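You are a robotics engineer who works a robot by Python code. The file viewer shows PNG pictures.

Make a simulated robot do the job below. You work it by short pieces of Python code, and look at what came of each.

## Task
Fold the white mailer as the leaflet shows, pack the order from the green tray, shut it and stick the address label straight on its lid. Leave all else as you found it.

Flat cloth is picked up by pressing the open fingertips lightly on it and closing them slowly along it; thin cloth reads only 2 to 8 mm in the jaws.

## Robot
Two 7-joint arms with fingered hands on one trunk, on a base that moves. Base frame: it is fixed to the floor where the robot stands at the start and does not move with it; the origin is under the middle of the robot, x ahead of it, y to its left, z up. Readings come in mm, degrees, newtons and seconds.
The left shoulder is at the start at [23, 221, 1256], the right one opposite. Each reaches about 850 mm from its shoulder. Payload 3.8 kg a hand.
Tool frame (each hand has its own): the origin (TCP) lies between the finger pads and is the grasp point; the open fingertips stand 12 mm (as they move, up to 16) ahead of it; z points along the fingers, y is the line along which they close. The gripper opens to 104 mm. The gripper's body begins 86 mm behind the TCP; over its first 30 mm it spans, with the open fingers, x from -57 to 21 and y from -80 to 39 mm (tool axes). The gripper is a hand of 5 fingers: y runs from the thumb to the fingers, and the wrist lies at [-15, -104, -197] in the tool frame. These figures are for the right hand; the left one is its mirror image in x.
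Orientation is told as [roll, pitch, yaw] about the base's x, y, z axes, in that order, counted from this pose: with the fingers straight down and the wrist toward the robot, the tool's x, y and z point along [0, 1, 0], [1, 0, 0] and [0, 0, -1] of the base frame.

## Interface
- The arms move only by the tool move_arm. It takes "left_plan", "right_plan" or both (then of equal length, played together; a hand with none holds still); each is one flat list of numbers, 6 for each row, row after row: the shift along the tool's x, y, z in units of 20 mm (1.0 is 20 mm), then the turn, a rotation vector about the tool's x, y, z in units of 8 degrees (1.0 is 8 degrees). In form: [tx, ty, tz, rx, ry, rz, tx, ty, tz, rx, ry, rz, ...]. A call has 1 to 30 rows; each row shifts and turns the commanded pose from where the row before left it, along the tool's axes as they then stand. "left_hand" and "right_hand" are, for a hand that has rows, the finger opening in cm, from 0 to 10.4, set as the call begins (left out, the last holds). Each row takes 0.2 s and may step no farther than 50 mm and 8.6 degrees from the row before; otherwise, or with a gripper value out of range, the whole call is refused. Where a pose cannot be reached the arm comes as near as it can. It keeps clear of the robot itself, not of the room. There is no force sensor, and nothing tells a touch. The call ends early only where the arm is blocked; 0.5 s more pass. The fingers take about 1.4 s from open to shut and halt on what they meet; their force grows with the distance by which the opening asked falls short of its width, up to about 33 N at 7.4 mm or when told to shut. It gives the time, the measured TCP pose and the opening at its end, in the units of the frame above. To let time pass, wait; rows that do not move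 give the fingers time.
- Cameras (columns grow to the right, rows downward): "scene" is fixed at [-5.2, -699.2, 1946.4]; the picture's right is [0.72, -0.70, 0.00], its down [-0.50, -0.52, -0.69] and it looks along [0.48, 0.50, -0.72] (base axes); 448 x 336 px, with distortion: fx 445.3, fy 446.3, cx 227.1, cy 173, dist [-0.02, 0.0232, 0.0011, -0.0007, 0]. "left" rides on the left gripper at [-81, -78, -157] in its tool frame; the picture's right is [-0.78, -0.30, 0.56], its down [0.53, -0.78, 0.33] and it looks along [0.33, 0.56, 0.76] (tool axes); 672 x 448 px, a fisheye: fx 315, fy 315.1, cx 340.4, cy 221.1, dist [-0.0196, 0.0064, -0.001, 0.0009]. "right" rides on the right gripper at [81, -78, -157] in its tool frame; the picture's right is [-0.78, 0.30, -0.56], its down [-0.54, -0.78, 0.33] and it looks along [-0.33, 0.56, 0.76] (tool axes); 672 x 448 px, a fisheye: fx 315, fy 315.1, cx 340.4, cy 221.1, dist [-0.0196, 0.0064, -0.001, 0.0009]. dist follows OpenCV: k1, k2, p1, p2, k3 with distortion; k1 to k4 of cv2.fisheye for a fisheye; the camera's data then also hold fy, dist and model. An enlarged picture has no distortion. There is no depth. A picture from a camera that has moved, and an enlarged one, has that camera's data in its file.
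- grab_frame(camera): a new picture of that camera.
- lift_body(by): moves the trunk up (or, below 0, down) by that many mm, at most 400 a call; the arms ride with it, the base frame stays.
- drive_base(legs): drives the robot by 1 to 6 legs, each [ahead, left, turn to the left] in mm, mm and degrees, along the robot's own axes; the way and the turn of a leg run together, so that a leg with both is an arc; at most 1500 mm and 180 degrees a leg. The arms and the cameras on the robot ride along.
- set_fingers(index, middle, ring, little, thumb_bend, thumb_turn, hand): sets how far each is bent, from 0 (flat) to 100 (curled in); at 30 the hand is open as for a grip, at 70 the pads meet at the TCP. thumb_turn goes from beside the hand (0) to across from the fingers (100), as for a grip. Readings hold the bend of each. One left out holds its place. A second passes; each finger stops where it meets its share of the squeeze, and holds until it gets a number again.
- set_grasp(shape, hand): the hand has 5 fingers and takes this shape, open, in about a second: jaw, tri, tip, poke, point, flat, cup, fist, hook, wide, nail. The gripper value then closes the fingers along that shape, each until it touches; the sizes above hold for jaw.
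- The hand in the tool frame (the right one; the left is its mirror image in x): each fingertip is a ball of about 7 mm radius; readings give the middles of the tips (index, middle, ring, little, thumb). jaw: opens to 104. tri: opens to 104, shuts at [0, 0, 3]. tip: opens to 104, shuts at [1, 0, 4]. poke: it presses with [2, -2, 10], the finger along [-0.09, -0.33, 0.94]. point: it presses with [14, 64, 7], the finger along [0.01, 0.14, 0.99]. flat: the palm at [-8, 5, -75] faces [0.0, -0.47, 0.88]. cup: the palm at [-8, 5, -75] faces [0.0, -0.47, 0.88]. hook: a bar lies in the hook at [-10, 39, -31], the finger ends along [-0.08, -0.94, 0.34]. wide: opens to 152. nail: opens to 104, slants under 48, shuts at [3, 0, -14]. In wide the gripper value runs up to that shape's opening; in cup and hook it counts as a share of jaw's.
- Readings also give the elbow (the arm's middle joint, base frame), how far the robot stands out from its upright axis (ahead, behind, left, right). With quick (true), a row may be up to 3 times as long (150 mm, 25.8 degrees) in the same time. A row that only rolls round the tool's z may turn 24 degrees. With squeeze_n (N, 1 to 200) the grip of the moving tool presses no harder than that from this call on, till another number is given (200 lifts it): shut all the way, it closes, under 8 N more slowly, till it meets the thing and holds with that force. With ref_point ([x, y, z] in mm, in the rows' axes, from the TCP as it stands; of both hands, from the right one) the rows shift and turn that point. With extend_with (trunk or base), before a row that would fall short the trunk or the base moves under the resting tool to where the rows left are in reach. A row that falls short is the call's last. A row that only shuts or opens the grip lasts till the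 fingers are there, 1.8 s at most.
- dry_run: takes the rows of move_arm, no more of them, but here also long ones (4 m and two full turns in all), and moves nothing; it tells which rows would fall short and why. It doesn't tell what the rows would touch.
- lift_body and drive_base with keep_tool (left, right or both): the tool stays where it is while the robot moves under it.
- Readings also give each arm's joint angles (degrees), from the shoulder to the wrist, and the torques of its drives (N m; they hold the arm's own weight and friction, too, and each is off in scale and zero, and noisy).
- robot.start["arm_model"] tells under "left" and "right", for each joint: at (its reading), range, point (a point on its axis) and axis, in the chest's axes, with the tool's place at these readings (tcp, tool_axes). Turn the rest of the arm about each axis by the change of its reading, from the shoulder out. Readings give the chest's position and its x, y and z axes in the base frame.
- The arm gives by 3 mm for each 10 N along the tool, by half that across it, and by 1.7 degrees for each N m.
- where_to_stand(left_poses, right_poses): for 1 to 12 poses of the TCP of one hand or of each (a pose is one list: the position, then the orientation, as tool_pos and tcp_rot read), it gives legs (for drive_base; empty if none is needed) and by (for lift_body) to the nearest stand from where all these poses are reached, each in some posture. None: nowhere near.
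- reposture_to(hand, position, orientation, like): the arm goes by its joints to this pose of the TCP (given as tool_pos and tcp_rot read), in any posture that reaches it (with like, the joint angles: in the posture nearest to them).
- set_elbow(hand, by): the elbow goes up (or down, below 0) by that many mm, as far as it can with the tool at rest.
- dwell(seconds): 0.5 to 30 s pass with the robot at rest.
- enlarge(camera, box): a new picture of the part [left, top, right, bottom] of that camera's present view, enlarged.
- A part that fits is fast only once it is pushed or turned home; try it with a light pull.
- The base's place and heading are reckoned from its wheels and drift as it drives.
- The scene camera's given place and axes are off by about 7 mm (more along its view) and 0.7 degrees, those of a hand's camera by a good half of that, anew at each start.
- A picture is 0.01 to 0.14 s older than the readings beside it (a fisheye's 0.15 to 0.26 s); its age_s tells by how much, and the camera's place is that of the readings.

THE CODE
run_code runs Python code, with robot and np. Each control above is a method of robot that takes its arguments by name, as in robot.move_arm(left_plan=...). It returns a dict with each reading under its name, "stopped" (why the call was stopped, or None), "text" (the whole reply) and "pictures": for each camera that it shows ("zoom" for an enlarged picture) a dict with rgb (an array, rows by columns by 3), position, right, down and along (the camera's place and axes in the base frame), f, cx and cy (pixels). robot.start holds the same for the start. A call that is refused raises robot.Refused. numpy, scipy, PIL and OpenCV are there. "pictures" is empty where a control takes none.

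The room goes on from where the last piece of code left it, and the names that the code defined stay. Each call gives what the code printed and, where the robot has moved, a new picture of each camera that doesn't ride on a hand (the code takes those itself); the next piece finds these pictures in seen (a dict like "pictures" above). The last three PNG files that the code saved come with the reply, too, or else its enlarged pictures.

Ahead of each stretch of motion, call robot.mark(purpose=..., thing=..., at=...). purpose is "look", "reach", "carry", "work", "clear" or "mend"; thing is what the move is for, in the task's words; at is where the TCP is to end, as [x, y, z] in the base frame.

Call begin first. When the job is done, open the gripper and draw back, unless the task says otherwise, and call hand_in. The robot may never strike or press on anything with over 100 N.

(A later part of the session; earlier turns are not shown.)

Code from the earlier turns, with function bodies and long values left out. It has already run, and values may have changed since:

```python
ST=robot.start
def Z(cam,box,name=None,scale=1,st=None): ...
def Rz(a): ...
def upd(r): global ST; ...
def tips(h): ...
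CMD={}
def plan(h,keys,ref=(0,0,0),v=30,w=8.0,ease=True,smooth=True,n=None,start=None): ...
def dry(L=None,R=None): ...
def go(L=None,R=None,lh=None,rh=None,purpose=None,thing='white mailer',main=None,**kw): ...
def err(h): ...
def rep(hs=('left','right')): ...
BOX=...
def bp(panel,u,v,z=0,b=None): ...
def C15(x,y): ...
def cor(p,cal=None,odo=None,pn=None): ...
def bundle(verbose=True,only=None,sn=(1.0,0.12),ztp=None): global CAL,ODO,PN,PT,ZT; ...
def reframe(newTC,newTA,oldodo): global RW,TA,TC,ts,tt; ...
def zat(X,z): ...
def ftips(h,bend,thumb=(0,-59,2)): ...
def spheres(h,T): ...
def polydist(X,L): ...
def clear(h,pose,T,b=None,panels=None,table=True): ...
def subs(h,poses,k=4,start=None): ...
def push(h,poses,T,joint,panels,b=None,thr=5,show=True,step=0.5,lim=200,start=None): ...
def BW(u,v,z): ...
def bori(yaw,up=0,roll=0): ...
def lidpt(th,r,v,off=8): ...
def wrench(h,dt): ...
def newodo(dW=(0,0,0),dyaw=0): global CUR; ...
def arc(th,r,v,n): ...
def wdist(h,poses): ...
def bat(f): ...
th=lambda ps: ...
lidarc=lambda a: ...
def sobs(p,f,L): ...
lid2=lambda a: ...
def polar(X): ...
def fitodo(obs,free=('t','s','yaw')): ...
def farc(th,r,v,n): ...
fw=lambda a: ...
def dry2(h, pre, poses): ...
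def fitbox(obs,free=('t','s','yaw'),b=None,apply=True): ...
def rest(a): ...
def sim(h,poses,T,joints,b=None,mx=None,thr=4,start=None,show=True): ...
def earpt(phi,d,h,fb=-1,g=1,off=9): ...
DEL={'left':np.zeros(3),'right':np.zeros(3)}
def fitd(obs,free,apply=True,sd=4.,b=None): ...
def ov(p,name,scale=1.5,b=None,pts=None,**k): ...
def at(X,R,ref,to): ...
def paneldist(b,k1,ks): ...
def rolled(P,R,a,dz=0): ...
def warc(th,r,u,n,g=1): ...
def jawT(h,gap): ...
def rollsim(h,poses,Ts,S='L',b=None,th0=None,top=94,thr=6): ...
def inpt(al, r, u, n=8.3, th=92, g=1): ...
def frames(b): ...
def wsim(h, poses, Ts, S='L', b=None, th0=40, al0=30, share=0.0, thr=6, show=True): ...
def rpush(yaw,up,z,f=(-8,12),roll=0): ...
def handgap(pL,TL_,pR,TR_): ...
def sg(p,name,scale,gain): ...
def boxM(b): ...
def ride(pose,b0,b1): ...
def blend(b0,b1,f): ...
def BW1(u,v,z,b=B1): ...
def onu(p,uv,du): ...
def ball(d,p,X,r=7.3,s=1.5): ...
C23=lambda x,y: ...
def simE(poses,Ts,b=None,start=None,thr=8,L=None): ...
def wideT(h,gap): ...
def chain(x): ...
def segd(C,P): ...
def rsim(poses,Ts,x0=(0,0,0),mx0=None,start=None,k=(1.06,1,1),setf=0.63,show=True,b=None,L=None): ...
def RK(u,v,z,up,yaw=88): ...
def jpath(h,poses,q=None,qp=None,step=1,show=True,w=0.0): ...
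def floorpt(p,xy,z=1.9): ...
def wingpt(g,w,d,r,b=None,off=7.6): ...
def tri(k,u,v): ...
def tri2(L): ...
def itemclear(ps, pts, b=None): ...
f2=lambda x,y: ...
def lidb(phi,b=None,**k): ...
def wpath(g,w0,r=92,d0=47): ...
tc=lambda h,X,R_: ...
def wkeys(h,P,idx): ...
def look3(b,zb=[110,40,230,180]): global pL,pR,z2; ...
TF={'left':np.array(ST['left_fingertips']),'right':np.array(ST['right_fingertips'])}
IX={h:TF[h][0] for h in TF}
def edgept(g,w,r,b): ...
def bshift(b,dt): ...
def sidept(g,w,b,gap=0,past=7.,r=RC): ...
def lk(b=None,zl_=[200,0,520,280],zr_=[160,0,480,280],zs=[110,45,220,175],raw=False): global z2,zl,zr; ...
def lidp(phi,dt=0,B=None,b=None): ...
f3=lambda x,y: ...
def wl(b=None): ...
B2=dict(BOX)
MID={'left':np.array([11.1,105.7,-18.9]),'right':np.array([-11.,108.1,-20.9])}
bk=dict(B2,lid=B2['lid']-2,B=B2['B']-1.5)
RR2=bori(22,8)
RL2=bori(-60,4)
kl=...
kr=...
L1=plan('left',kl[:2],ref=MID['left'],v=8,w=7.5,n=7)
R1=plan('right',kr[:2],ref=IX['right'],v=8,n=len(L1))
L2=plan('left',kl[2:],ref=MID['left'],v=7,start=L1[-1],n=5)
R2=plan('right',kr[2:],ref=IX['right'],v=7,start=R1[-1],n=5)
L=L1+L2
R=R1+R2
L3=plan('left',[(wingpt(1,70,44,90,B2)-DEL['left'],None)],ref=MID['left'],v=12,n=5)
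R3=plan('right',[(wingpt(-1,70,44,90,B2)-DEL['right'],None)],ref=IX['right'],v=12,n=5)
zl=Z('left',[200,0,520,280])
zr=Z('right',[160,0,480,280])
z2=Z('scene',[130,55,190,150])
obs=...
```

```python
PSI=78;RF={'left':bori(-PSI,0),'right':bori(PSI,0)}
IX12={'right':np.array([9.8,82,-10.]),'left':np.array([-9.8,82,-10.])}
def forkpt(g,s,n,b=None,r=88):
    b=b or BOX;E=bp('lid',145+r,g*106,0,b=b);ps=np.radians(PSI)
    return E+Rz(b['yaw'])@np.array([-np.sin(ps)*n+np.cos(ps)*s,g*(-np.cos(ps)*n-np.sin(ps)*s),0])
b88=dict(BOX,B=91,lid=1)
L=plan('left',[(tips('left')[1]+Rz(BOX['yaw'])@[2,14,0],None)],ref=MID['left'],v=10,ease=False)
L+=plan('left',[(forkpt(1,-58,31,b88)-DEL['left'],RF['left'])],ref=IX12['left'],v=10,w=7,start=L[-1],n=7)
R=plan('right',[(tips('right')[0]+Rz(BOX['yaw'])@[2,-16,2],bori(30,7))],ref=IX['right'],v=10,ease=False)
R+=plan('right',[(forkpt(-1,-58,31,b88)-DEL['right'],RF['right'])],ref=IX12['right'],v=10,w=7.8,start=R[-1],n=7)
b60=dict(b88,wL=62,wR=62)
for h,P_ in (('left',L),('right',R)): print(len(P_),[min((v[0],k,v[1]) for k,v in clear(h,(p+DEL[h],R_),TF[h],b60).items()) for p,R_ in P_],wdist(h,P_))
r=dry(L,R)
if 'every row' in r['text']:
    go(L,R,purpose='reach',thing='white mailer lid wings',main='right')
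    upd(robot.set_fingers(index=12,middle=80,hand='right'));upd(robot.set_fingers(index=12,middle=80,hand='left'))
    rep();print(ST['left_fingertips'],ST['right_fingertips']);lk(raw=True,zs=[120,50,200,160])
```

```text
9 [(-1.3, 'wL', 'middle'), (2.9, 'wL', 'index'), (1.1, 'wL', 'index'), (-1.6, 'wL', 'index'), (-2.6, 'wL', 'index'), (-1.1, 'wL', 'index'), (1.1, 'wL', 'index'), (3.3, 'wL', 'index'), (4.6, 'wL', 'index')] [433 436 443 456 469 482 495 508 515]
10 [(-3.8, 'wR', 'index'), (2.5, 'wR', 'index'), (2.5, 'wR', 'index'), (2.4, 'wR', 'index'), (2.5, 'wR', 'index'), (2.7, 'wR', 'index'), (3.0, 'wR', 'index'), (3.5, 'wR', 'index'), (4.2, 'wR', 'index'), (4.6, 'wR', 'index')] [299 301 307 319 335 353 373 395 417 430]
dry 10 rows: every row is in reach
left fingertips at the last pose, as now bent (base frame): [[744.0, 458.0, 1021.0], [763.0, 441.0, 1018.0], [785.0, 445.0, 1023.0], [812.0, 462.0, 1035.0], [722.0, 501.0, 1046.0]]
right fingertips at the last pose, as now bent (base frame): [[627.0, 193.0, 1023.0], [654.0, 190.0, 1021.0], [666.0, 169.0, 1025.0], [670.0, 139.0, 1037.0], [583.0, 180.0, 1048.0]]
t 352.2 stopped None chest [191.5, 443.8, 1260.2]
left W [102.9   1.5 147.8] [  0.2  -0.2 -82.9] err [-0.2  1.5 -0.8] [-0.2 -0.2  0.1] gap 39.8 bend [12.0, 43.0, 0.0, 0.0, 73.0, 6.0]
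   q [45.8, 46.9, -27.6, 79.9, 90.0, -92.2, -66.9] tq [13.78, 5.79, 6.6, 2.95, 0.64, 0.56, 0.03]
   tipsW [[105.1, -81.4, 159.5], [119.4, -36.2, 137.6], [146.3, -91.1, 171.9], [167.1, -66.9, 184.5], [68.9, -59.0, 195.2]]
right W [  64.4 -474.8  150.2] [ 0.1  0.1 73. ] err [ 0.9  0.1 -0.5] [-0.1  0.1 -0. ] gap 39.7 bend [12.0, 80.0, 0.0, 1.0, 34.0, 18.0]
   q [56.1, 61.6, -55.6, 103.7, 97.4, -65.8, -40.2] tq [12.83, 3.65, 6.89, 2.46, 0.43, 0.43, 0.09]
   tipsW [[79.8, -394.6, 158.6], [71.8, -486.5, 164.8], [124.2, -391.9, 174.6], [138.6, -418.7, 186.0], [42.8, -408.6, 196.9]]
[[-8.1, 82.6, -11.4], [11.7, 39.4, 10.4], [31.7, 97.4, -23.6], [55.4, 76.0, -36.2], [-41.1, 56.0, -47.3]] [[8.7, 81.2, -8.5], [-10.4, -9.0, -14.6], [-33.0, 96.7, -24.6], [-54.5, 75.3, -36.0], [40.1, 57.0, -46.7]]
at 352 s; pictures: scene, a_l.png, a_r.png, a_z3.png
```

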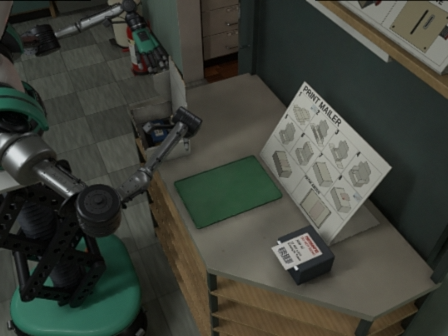

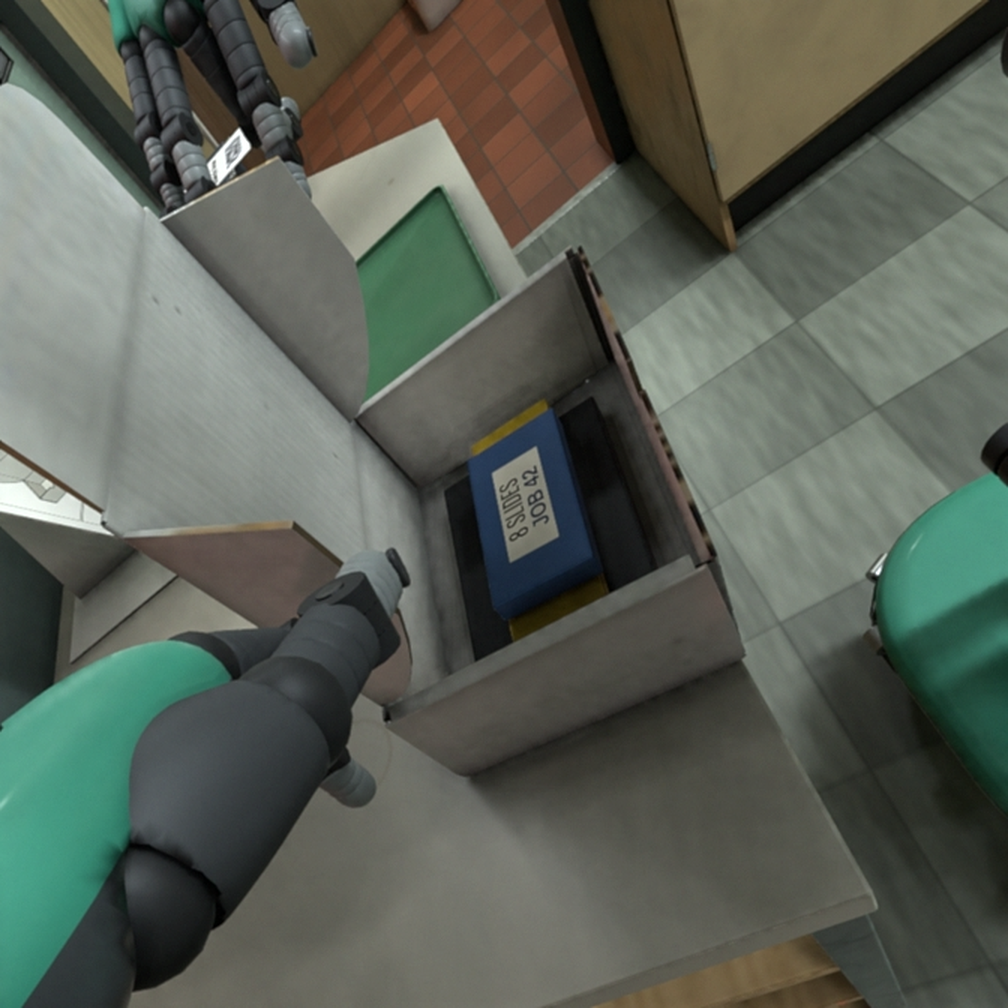

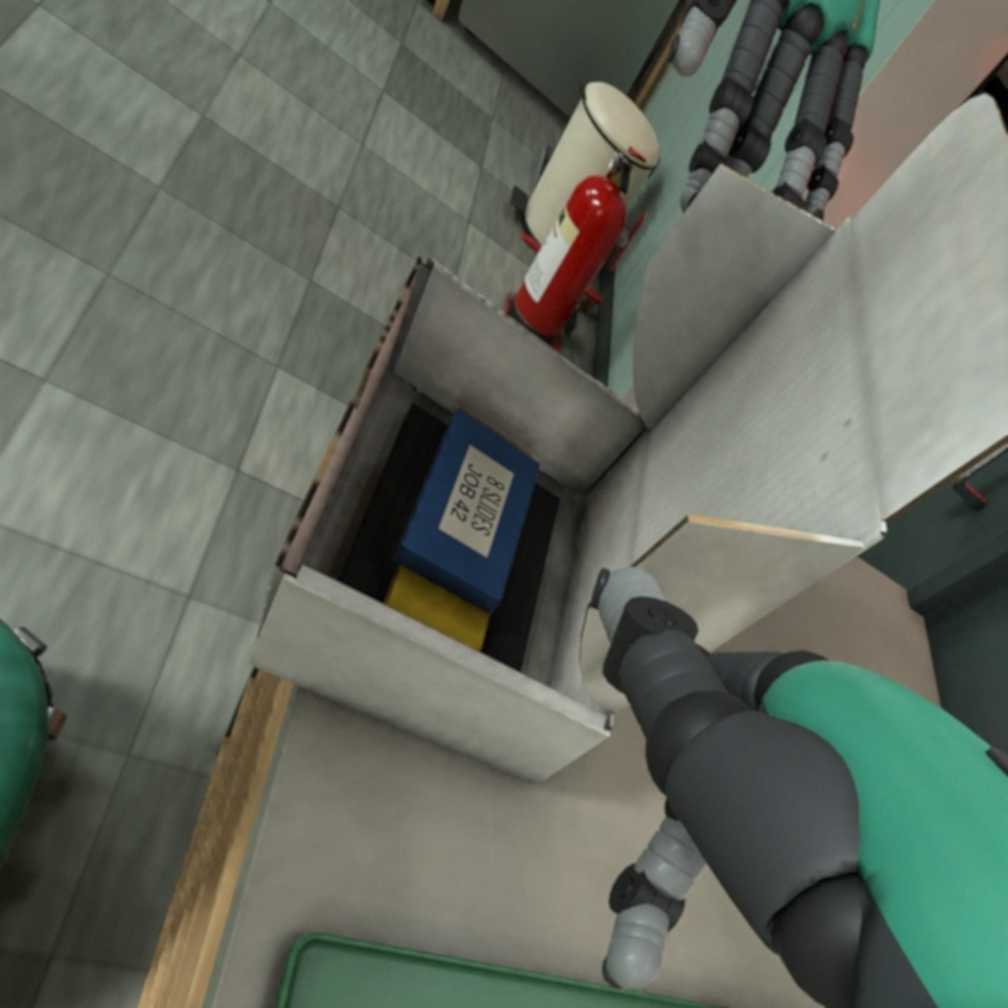

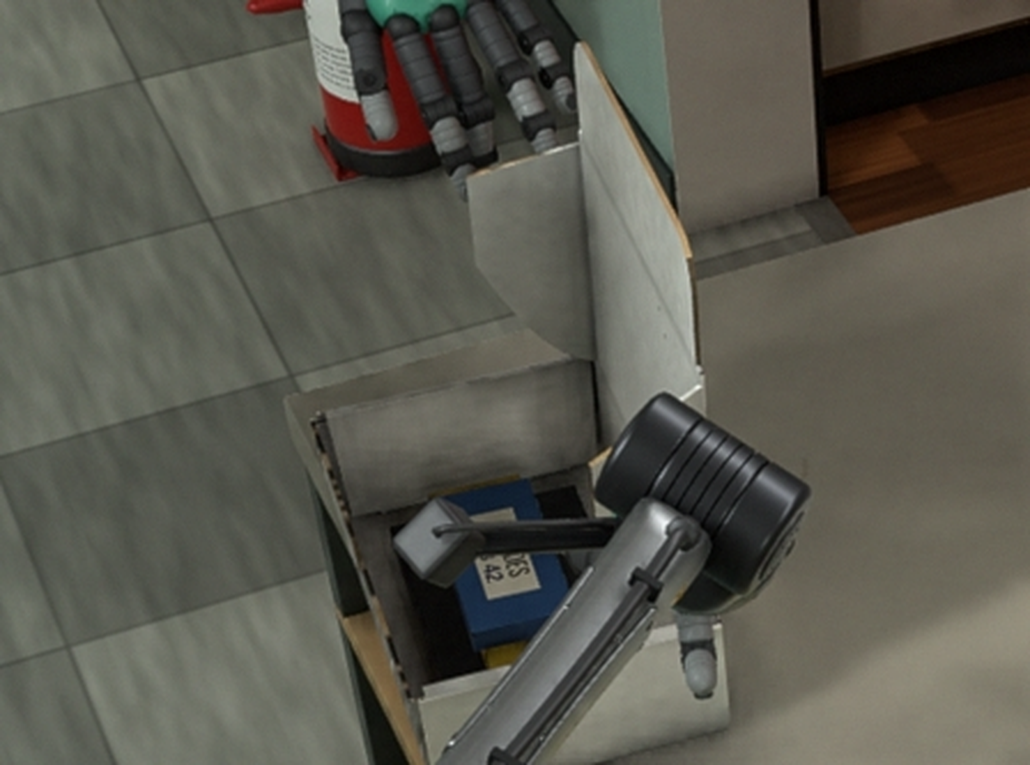

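```python
upd(robot.dwell(seconds=0.5));print(ST['left_bend'],ST['right_bend'],ST['left_fingertips'],ST['right_fingertips'])
obs=sobs(zl,C15,[(745,657,'oL',-76.5,117.5),(465,777,'oL',76.5,117.5),(709,565,'oL',-76.5,188),(384,720,'oL',76.5,188),(581,247,'F',-144,-114),(355,420,'lid',145,-106),(102,520,'lid',290,106),(293,523,'wL',263,166),(125,536,'wL',283,106),(276,158,'wR',263,-166),(162,219,'wR',283,-106)])
obs+=sobs(zr,C15,[(252,666,'oR',-76.5,-117.5),(538,782,'oR',76.5,-117.5),(285,574,'oR',-76.5,-188),(612,730,'oR',76.5,-188),(420,258,'F',-144,114),(648,430,'lid',145,106),(886,527,'lid',290,-106),(689,518,'wR',263,-166),(863,545,'wR',283,-106),(722,166,'wL',263,166),(834,230,'wL',283,106)])
obs+=sobs(z2,C23,[(467,177,'wL',263,166),(579,143,'wL',283,106),(317,413,'F',-144,114),(728,728,'oR',76.5,-117.5),(422,697,'oR',-76.5,-188),(698,384,'wR',283,-106)])
b=fitd(obs,['t','s','yaw','F','B','lid','wL','wR']);print(180-BOX['B']-BOX['lid'])
lk(zs=[120,50,200,160])
```

```text
[12.0, 71.0, 0.0, 0.0, 73.0, 11.0] [12.0, 80.0, 0.0, 1.0, 34.0, 18.0] [[-8.1, 82.6, -11.4], [10.6, 6.4, 1.1], [31.7, 97.4, -23.6], [55.4, 76.0, -36.2], [-41.1, 56.0, -47.3]] [[8.7, 80.5, -9.9], [-10.4, -10.0, -16.6], [-33.0, 96.7, -24.6], [-54.5, 75.3, -36.0], [40.1, 57.0, -46.7]]
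{'t': 60.4, 's': -236.2, 'yaw': -5.1, 'F': 86.0, 'B': 90.1, 'lid': -1.8, 'wL': 70.4, 'wR': 75.2} hand offsets {'left': array([-1.2, -1.9, -0.4]), 'right': array([-3.3, -3.6, -0.3])} res [1.8 2.7 0.9 3.4 1.4 2.7 3.3 0.5 0.8 5.1 1.5 3.8 0.9 0.7 2.1 1.3 2.  3.6 1.1 0.7 3.  1.  1.5 0.8 2.1 1.6 1.6 1.2]
91.70762155256315
at 353 s; pictures: scene, a_l.png, a_r.png, a_z3.png
```

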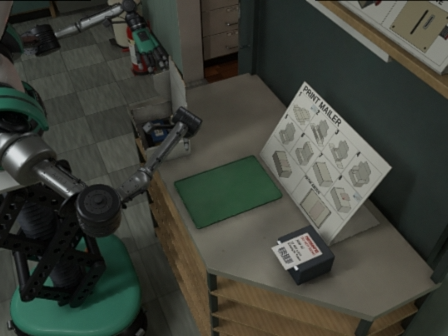

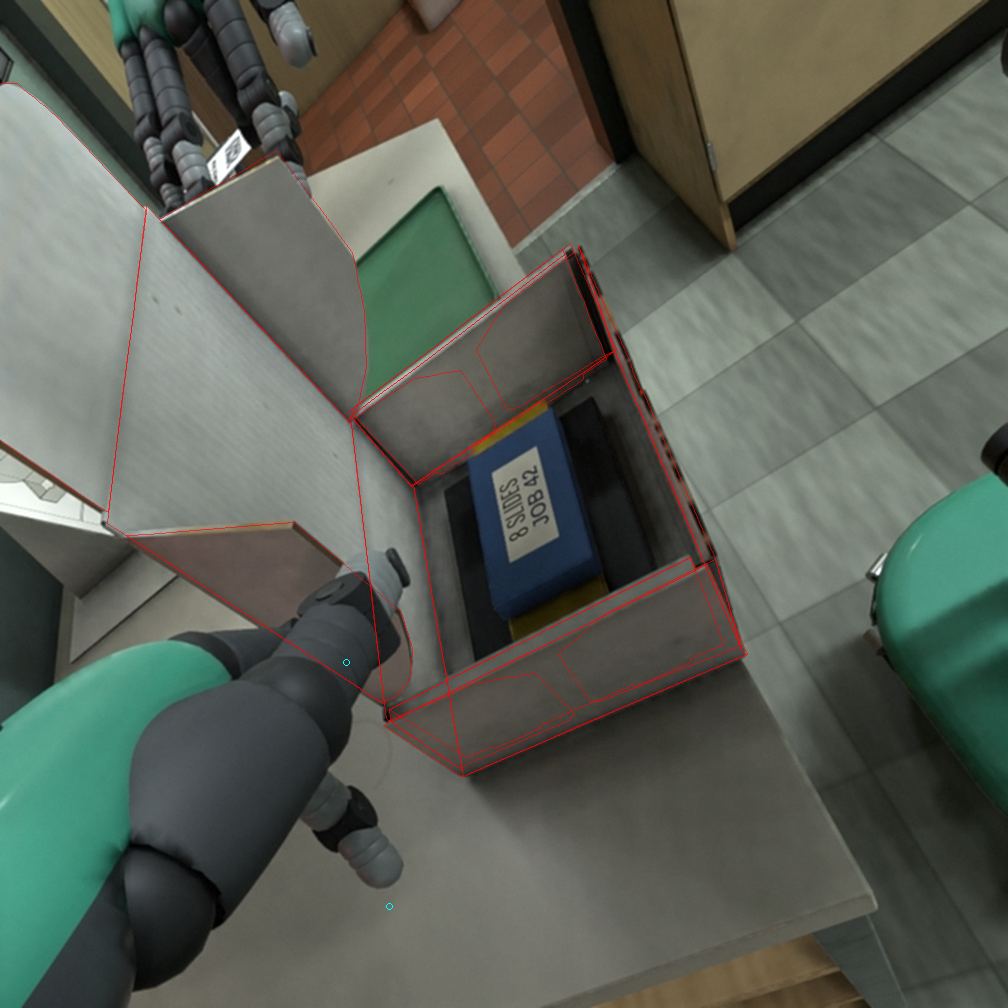

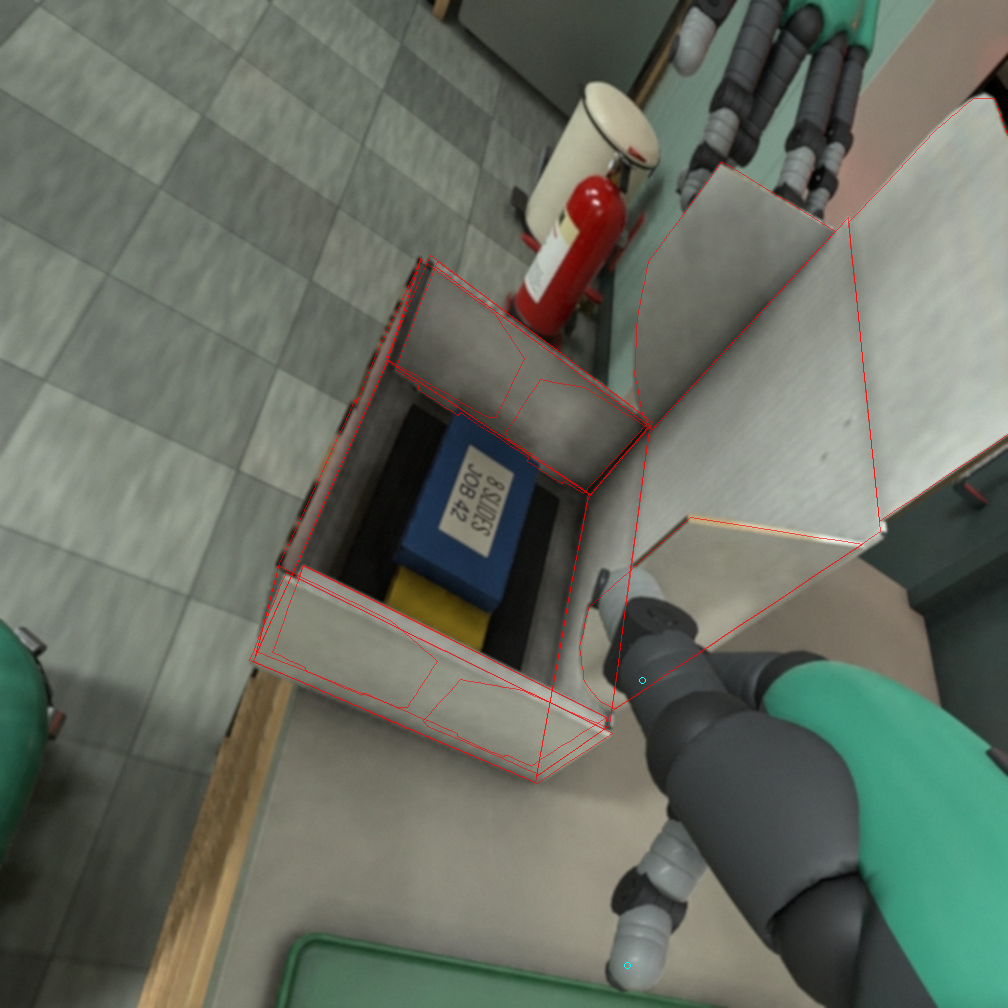

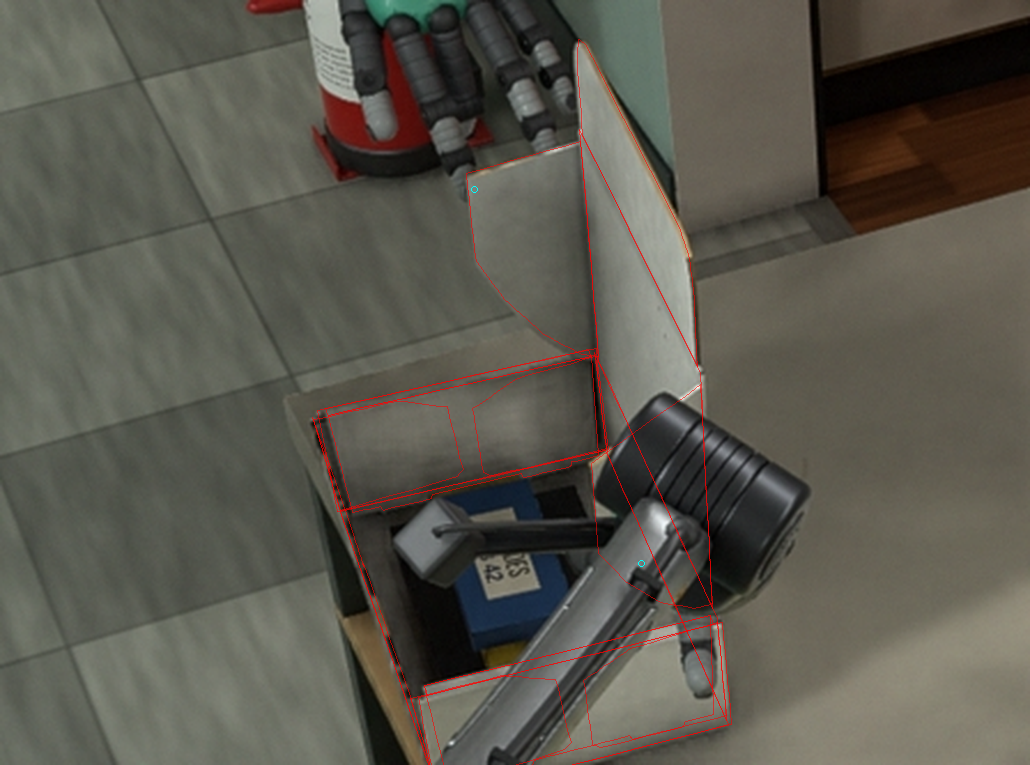

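```python
TK={'left':np.array(ST['left_fingertips']),'right':np.array(ST['right_fingertips'])};TK['left'][1]=[10.4,-10,-16.6]
B3=dict(BOX);KS={}
for g,h,S in((1,'left','wL'),(-1,'right','wR')):
    for n in (28,29,30,31,32):
        ps=(forkpt(g,9,n,B3)-RF[h]@TK[h][0],RF[h]);c=clear(h,ps,TK[h],dict(B3,wL=150,wR=150));print(h,n,c['lid'])
    keys=[(forkpt(g,-34,29.5,B3),None),(forkpt(g,-15,29.5,B3),None),(forkpt(g,3,30,B3),None)]
    KS[h]=plan(h,[(p-DEL[h],R_) for p,R_ in keys],ref=TK[h][0],v=7,n=10)
    push(h,[(p+DEL[h],R_) for p,R_ in KS[h]],TK[h],S,[S],b=B3,start=(CMD[h][0]+DEL[h],CMD[h][1]),thr=9)
dry(KS['left'],KS['right']);print(err('left'),err('right'))
```

```text
left 28 (-0.8, 'ring', [262, 109, -8])
left 29 (-1.8, 'ring', [262, 109, -7])
left 30 (-2.8, 'ring', [262, 109, -6])
left 31 (-3.8, 'ring', [262, 109, -5])
left 32 (-4.7, 'ring', [262, 108, -4])
0 70.44079823425682 {}
1 70.44079823425682 {}
2 70.44079823425682 {}
3 70.44079823425682 {'wL': (6.0, 'index', [229, 148, -14])}
4 70.44079823425682 {'lid': (7.5, 'ring', [243, 120, -7]), 'wL': (0.4, 'index', [229, 144, -8])}
5 79.44079823425682 {'lid': (3.1, 'ring', [243, 113, -8]), 'wL': (0.2, 'index', [229, 140, -8])}
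6 90.44079823425682 {'lid': (1.3, 'ring', [246, 111, -8]), 'wL': (0.1, 'index', [229, 136, -8])}
7 103.44079823425682 {'lid': (0.1, 'ring', [249, 108, -8]), 'wL': (0.2, 'index', [229, 134, -8])}
8 116.44079823425682 {'lid': (-1.1, 'ring', [256, 110, -7]), 'wL': (0.1, 'index', [229, 133, -8])}
9 200.44079823425682 {'lid': (-1.7, 'ring', [259, 110, -6]), 'wL': (-1.4, 'ring', [256, 106, 8])}
right 28 (0.0, 'ring', [270, -111, -9])
right 29 (-0.9, 'ring', [270, -110, -8])
right 30 (-1.9, 'ring', [270, -110, -7])
right 31 (-2.8, 'ring', [270, -110, -6])
right 32 (-3.7, 'ring', [270, -110, -5])
0 75.18081981333354 {}
1 75.18081981333354 {}
2 75.18081981333354 {}
3 75.18081981333354 {}
4 75.18081981333354 {}
5 75.18081981333354 {'lid': (7.3, 'ring', [245, -118, -9]), 'wR': (3.2, 'index', [229, -143, -11])}
6 79.68081981333354 {'lid': (3.9, 'ring', [245, -112, -11]), 'wR': (-0.0, 'index', [229, -140, -8])}
7 91.18081981333354 {'lid': (2.6, 'ring', [249, -109, -11]), 'wR': (0.2, 'index', [229, -136, -8])}
8 103.68081981333354 {'lid': (1.3, 'ring', [256, -110, -9]), 'wR': (0.1, 'index', [229, -134, -8])}
9 116.68081981333354 {'lid': (0.0, 'ring', [259, -108, -9]), 'wR': (0.1, 'index', [229, -133, -8])}
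10 123.68081981333354 {'lid': (-0.8, 'ring', [263, -108, -8]), 'wR': (0.2, 'index', [229, -134, -8])}
dry 11 rows: every row is in reach
left fingertips at the last pose, as now bent (base frame): [[741.0, 407.0, 1009.0], [776.0, 477.0, 997.0], [777.0, 384.0, 1022.0], [805.0, 401.0, 1034.0], [715.0, 440.0, 1045.0]]
right fingertips at the last pose, as now bent (base frame): [[666.0, 232.0, 1009.0], [628.0, 147.0, 1015.0], [709.0, 220.0, 1023.0], [714.0, 190.0, 1035.0], [627.0, 231.0, 1046.0]]
(array([-0.2,  1.5, -0.8]), array([-0.2, -0.2,  0.1])) (array([ 0.9,  0.1, -0.5]), array([-0.1,  0.1, -0. ]))
at 353 s; pictures: scene
```

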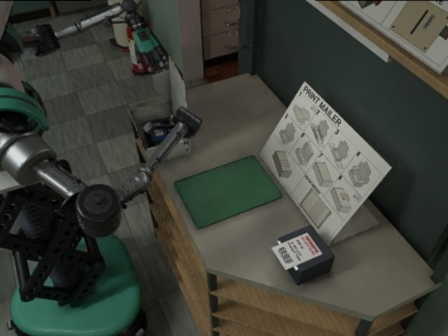

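```python
for g,h in((1,'left'),(-1,'right')):
    n=27. if g>0 else 28.
    KS[h]=plan(h,[(forkpt(g,s,n,B3)-DEL[h],None) for s in (-34,-15,3)],ref=TK[h][0],v=7,n=11)
go(KS['left'],KS['right'],purpose='work',thing='white mailer lid wings',main='right');upd(robot.dwell(seconds=0.5))
rep();print(ST['left_fingertips'],ST['right_fingertips']);lk(dict(B3,wL=125,wR=125),zs=[120,50,200,160])
```

```text
t 356.0 stopped None chest [191.6, 443.8, 1259.7]
left W [119.8 -58.6 147.1] [  0.1  -0.1 -82.9] err [ 0.6  0.9 -0.7] [-0.1 -0.1  0.1] gap 40.0 bend [11.0, 80.0, 0.0, 0.0, 34.0, 18.0]
   q [49.0, 40.4, -31.1, 79.9, 85.8, -90.3, -61.5] tq [15.98, 2.31, 5.95, 5.07, 1.29, 0.89, 0.08]
   tipsW [[121.4, -142.6, 158.5], [128.2, -47.4, 163.3], [166.0, -151.5, 171.5], [184.1, -127.0, 183.6], [85.9, -119.2, 194.4]]
right W [  89.7 -414.3  147.9] [ 0.2  0.2 73. ] err [-0.4 -1.4 -1.3] [-0.1  0.2 -0. ] gap 39.0 bend [11.0, 80.0, 0.0, 1.0, 34.0, 18.0]
   q [61.0, 50.7, -59.7, 98.5, 91.4, -66.1, -34.0] tq [15.07, 0.24, 7.11, 3.75, 0.64, 0.96, 0.13]
   tipsW [[106.1, -330.5, 161.8], [96.8, -426.8, 164.5], [151.4, -332.0, 171.8], [164.0, -358.0, 183.5], [68.2, -347.9, 194.6]]
[[-8.8, 83.6, -11.2], [9.8, -10.0, -16.2], [34.3, 98.0, -24.1], [55.4, 76.0, -36.2], [-41.1, 56.0, -47.3]] [[8.8, 84.8, -14.1], [-10.4, -10.0, -16.6], [-34.9, 96.6, -24.3], [-54.5, 75.3, -36.0], [40.1, 57.0, -46.7]]
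at 357 s; pictures: scene, a_l.png, a_r.png, a_z3.png
```

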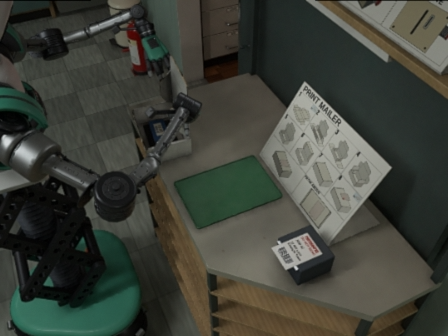

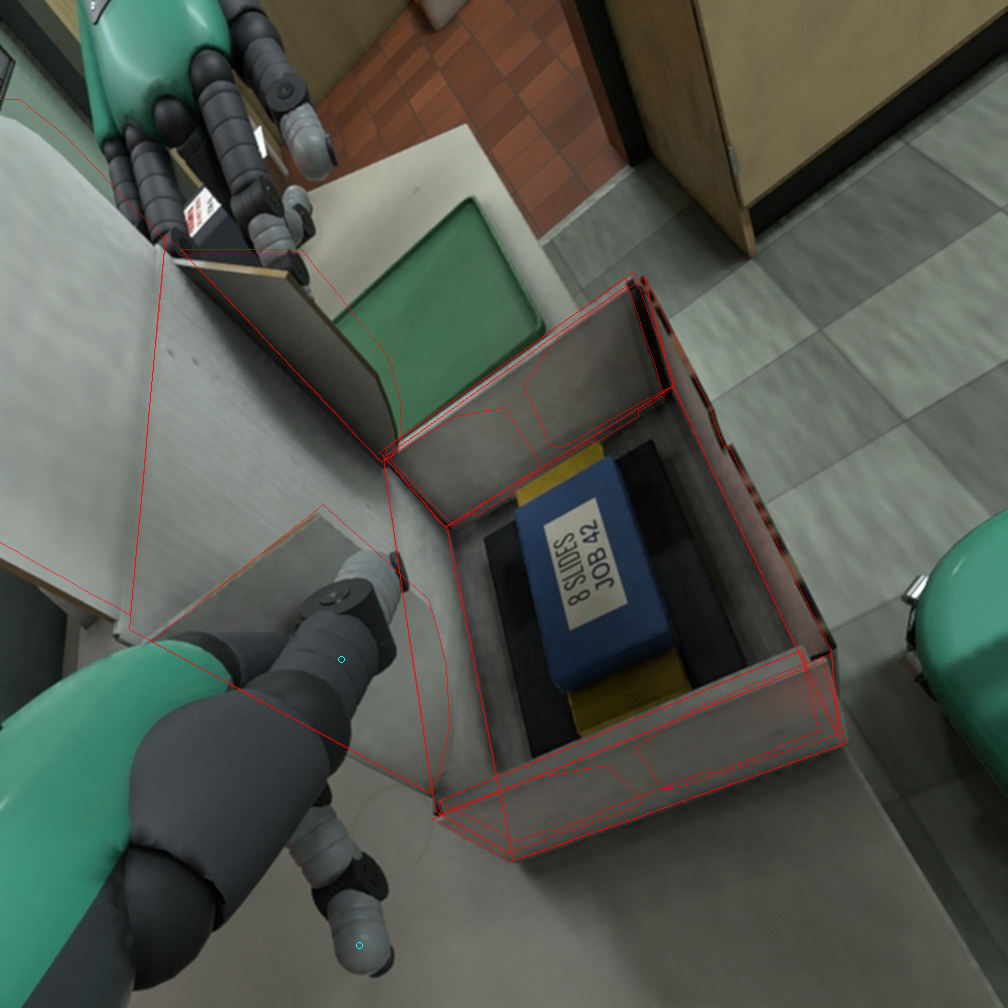

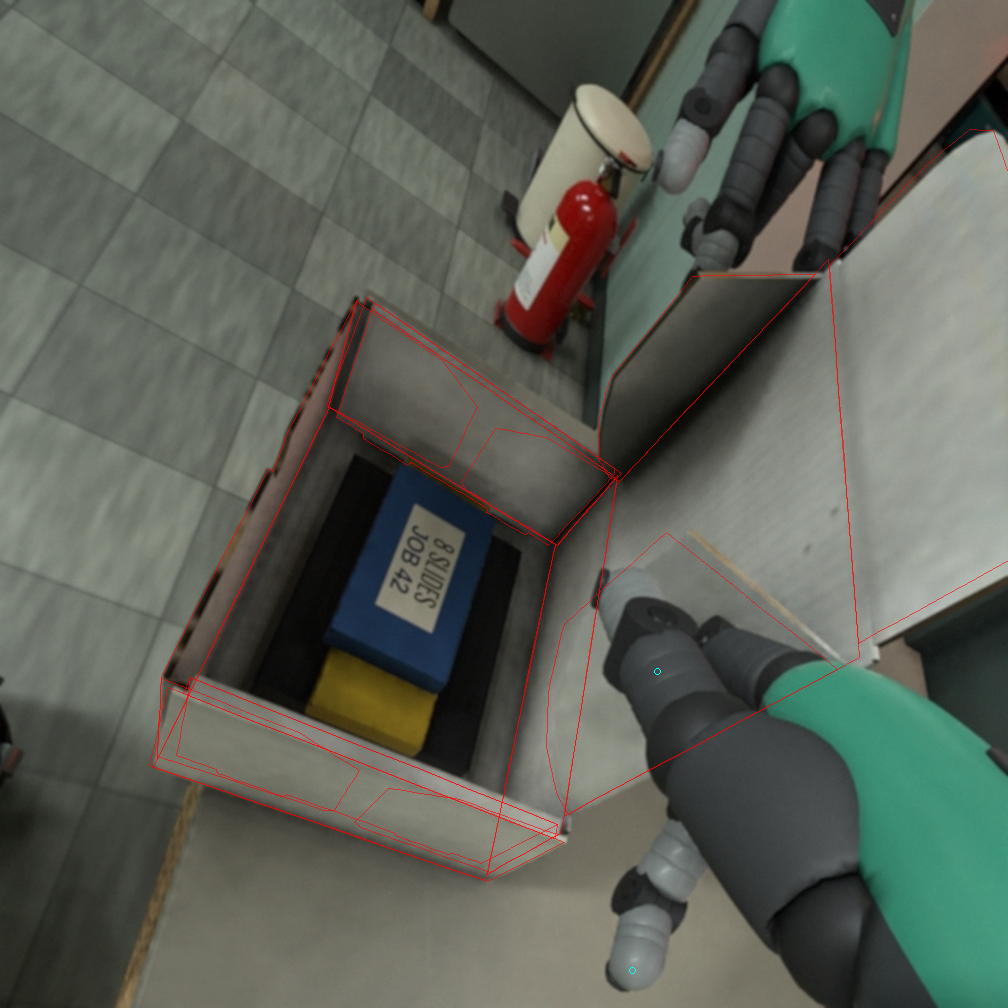

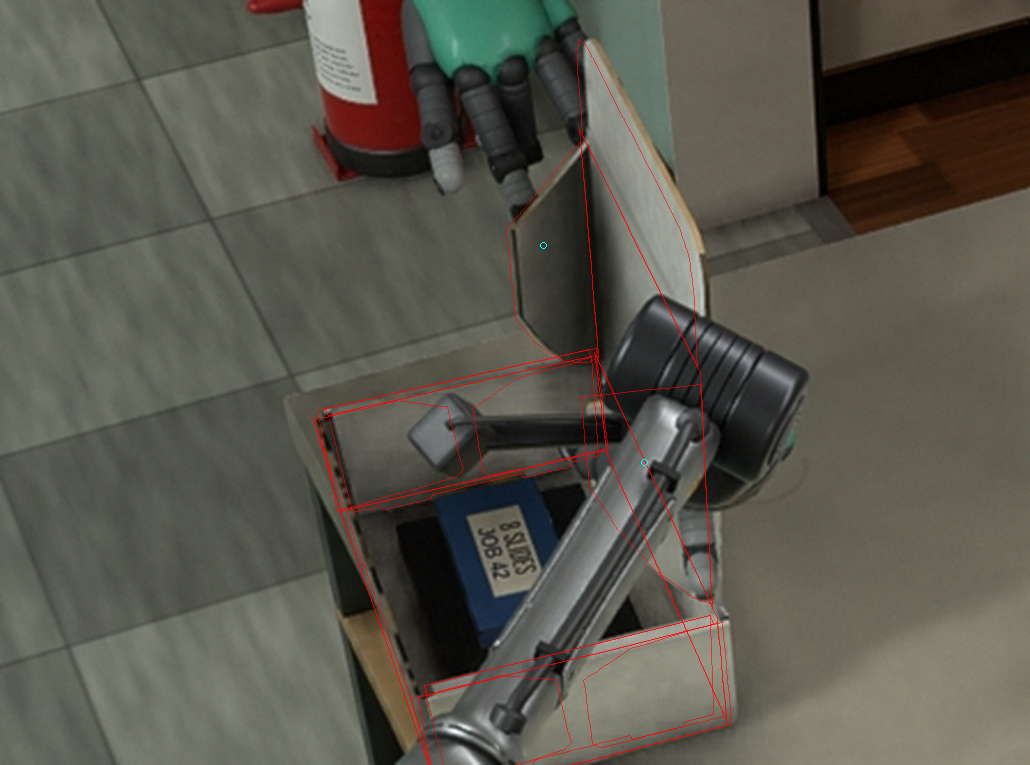

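```python
obs=sobs(zl,C15,[(846,742,'oL',-76.5,117.5),(515,860,'oL',76.5,117.5),(826,660,'oL',-76.5,188),(436,817,'oL',76.5,188),(643,277,'F',-144,-114),(383,466,'lid',145,-106),(115,633,'lid',290,106),(317,514,'wL',263,166),(287,274,'wR',263,-166),(174,260,'wR',283,-106),(378,377,'wR',209,-166)])
obs+=sobs(zr,C15,[(155,765,'oR',-76.5,-117.5),(491,880,'oR',76.5,-117.5),(170,689,'oR',-76.5,-188),(571,836,'oR',76.5,-188),(357,297,'F',-144,114),(622,480,'lid',145,106),(879,655,'lid',290,-106),(690,531,'wR',263,-166),(695,272,'wL',263,166),(824,272,'wL',283,106),(612,378,'wL',209,166)])
obs+=sobs(z2,C23,[(513,228,'wL',263,166),(588,143,'wL',283,106),(317,415,'F',-144,114),(735,725,'oR',76.5,-117.5),(519,317,'wL',209,166)])
b=fitd(obs,['t','s','yaw','B','lid','wL','wR'],b=dict(BOX,wL=125,wR=125));print(180-BOX['B']-BOX['lid']);wl()
```

```text
{'t': 61.6, 's': -237.4, 'yaw': -4.7, 'B': 87.9, 'lid': 0.1, 'wL': 123.3, 'wR': 131.2} hand offsets {'left': array([-0.3, -2.7,  0.2]), 'right': array([-2.2, -5.4, -2.1])} res [1.  1.7 1.2 1.6 1.4 2.7 6.3 1.1 1.2 1.1 1.2 1.7 0.6 1.6 2.3 1.5 2.3 3.  1.7 3.3 1.1 2.  0.4 1.1 2.  0.5 0.7]
92.0377542229202
left 0 r,d,off [86.9 28.7 -8.3] box [ 51.9  96.6 158.7]
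left 1 r,d,off [ 91.8 -23.  -89.2] box [ 50.9 192.1 163.5]
right 0 r,d,off [ 87.9  29.9 -11.8] box [ 50.2 -94.7 159.7]
right 1 r,d,off [ 90.6 -33.  -86.1] box [  48.8 -191.4  162.4]
at 357 s; pictures: none, as the robot has not moved
```

```python
DL0={h:DEL[h].copy() for h in DEL}
fd={h:Rz(BOX['yaw'])@[np.cos(np.radians(PSI)),-g*np.sin(np.radians(PSI)),0] for g,h in((1,'left'),(-1,'right'))}
L=plan('left',[(CMD['left'][0]+6.5*fd['left'],None)],n=2,ease=False);R=plan('right',[(CMD['right'][0]+2*fd['right'],None)],n=2,ease=False)
go(L,R,purpose='work',thing='white mailer lid wings',main='left')
zs_=Z('scene',[120,50,200,160]);ov(zs_,'a_z.png',2.3,b=dict(BOX,wL=134,wR=134),gain=1.5)
L=plan('left',[(CMD['left'][0]-46*fd['left'],None)],v=12);R=plan('right',[(CMD['right'][0]-41.5*fd['right'],None)],n=len(L),v=12)
go(L,R,purpose='clear',thing='white mailer lid wings',main='left');upd(robot.dwell(seconds=0.5))
zl=Z('left',[200,0,520,280]);zr=Z('right',[160,0,480,280]);z2=Z('scene',[120,50,200,160]);b90=dict(BOX,wL=88,wR=88)
ov(zl,'a_l.png',1.5,b=b90,gain=1.4);ov(zr,'a_r.png',1.5,b=b90,gain=1.4)
```

```text
at 360 s; pictures: scene, a_z.png, a_l.png, a_r.png
```

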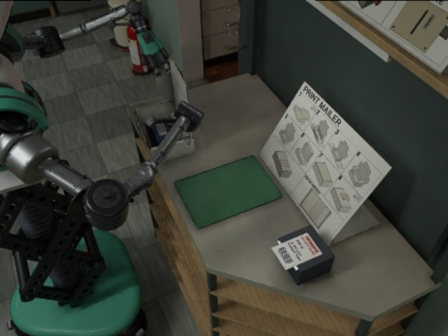

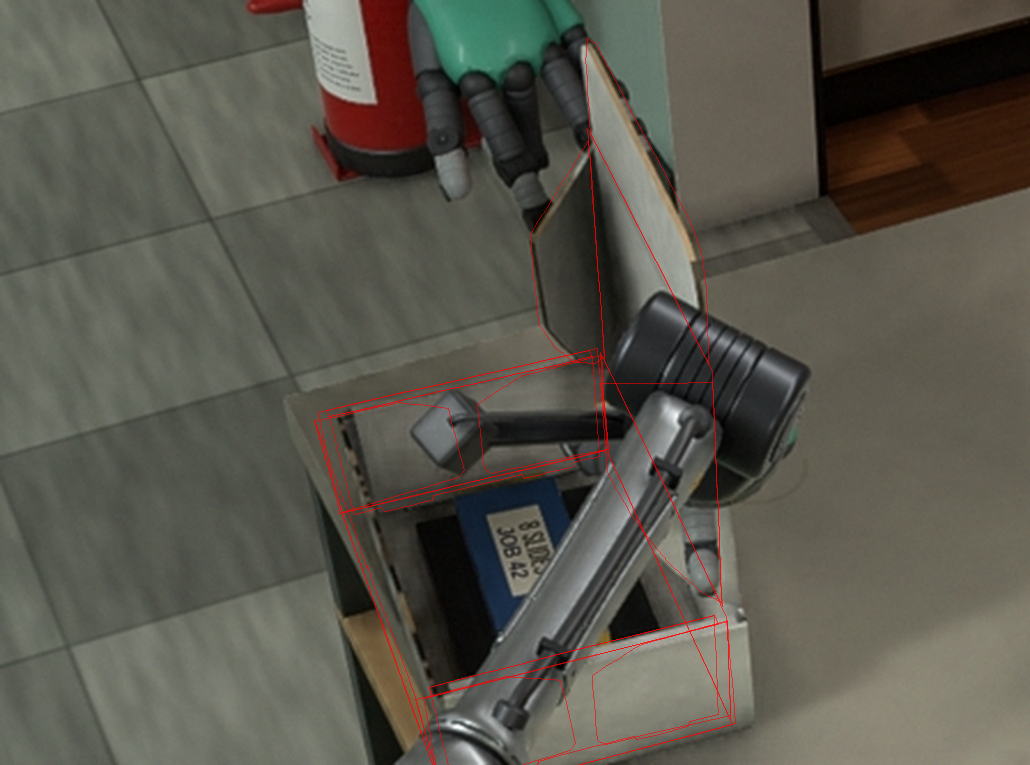

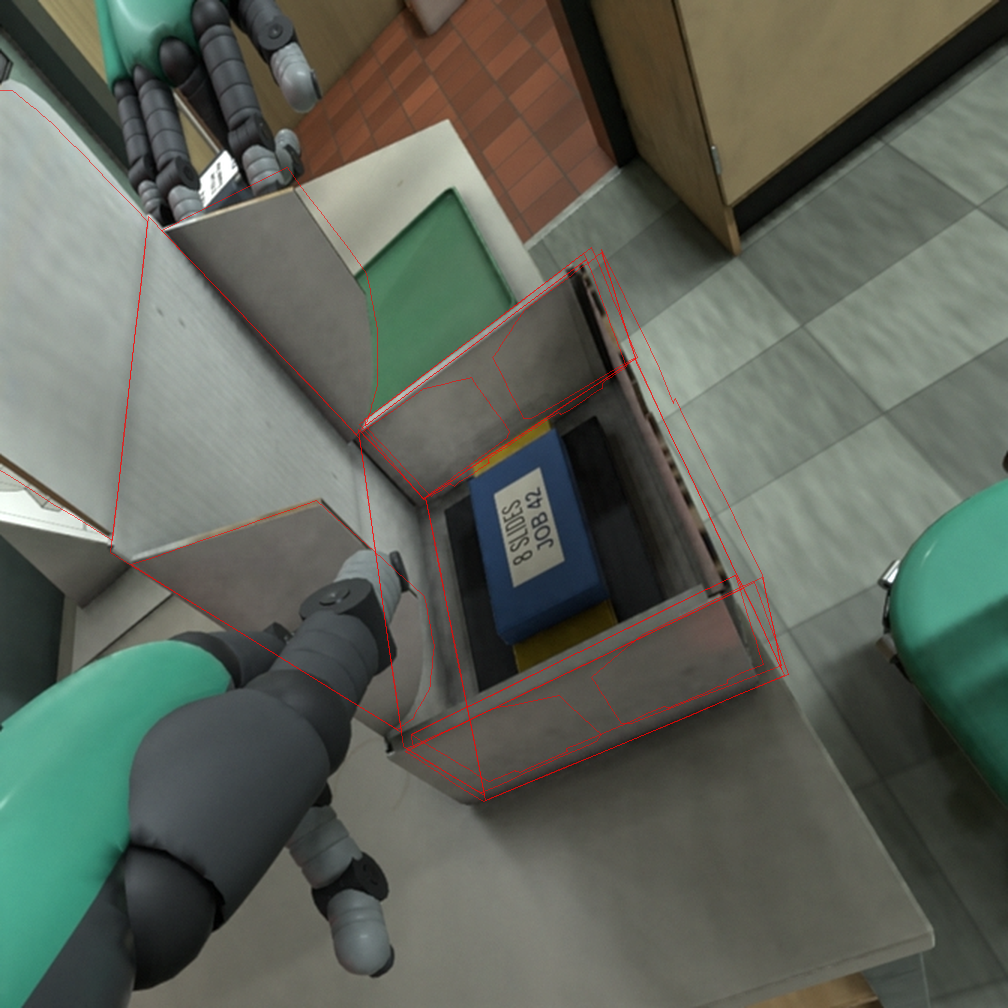

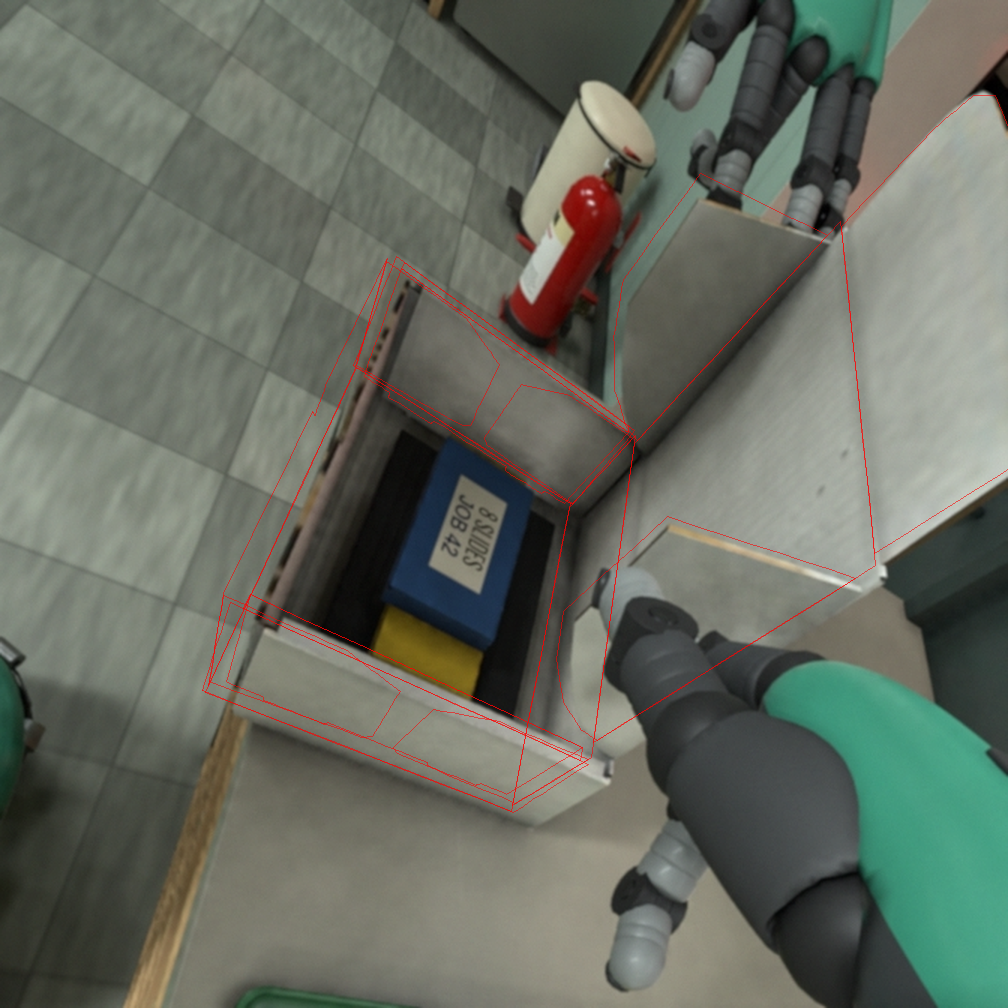

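```python
obs=sobs(zl,C15,[(757,679,'oL',-76.5,117.5),(467,804,'oL',76.5,117.5),(722,596,'oL',-76.5,188),(387,751,'oL',76.5,188),(585,266,'F',-144,-114),(351,444,'lid',145,-106),(108,548,'lid',290,106),(321,500,'wL',263,166),(130,560,'wL',283,106),(294,189,'wR',263,-166),(165,230,'wR',283,-106),(356,278,'wR',209,-166)])
obs+=sobs(zr,C15,[(232,709,'oR',-76.5,-117.5),(530,826,'oR',76.5,-117.5),(265,627,'oR',-76.5,-188),(613,780,'oR',76.5,-188),(407,283,'F',-144,114),(645,454,'lid',145,106),(887,572,'lid',290,-106),(669,526,'wR',263,-166),(862,590,'wR',283,-106),(704,200,'wL',263,166),(832,241,'wL',283,106),(628,306,'wL',209,166)])
sg(z2,'a_z3.png',2.3,1.5)
b=fitd(obs,['t','s','yaw','B','lid','wL','wR'],b=dict(BOX,wL=90,wR=90,t=70),apply=False,sd=1.5);print(180-b['B']-b['lid'])
```

```text
{'t': 74.4, 's': -237.5, 'yaw': -4.8, 'B': 89.5, 'lid': 1.7, 'wL': 92.2, 'wR': 92.8} hand offsets {'left': array([1.8, 1.3, 1.4]), 'right': array([-1.8, -1.3, -1.9])} res [1.8 1.1 1.5 3.  2.6 1.1 3.6 1.7 1.8 4.  1.4 8.2 1.  2.2 0.7 1.5 2.7 2.5 3.8 1.1 0.  2.3 1.8 1.3]
88.74461103162585
at 360 s; pictures: a_z3.png
```

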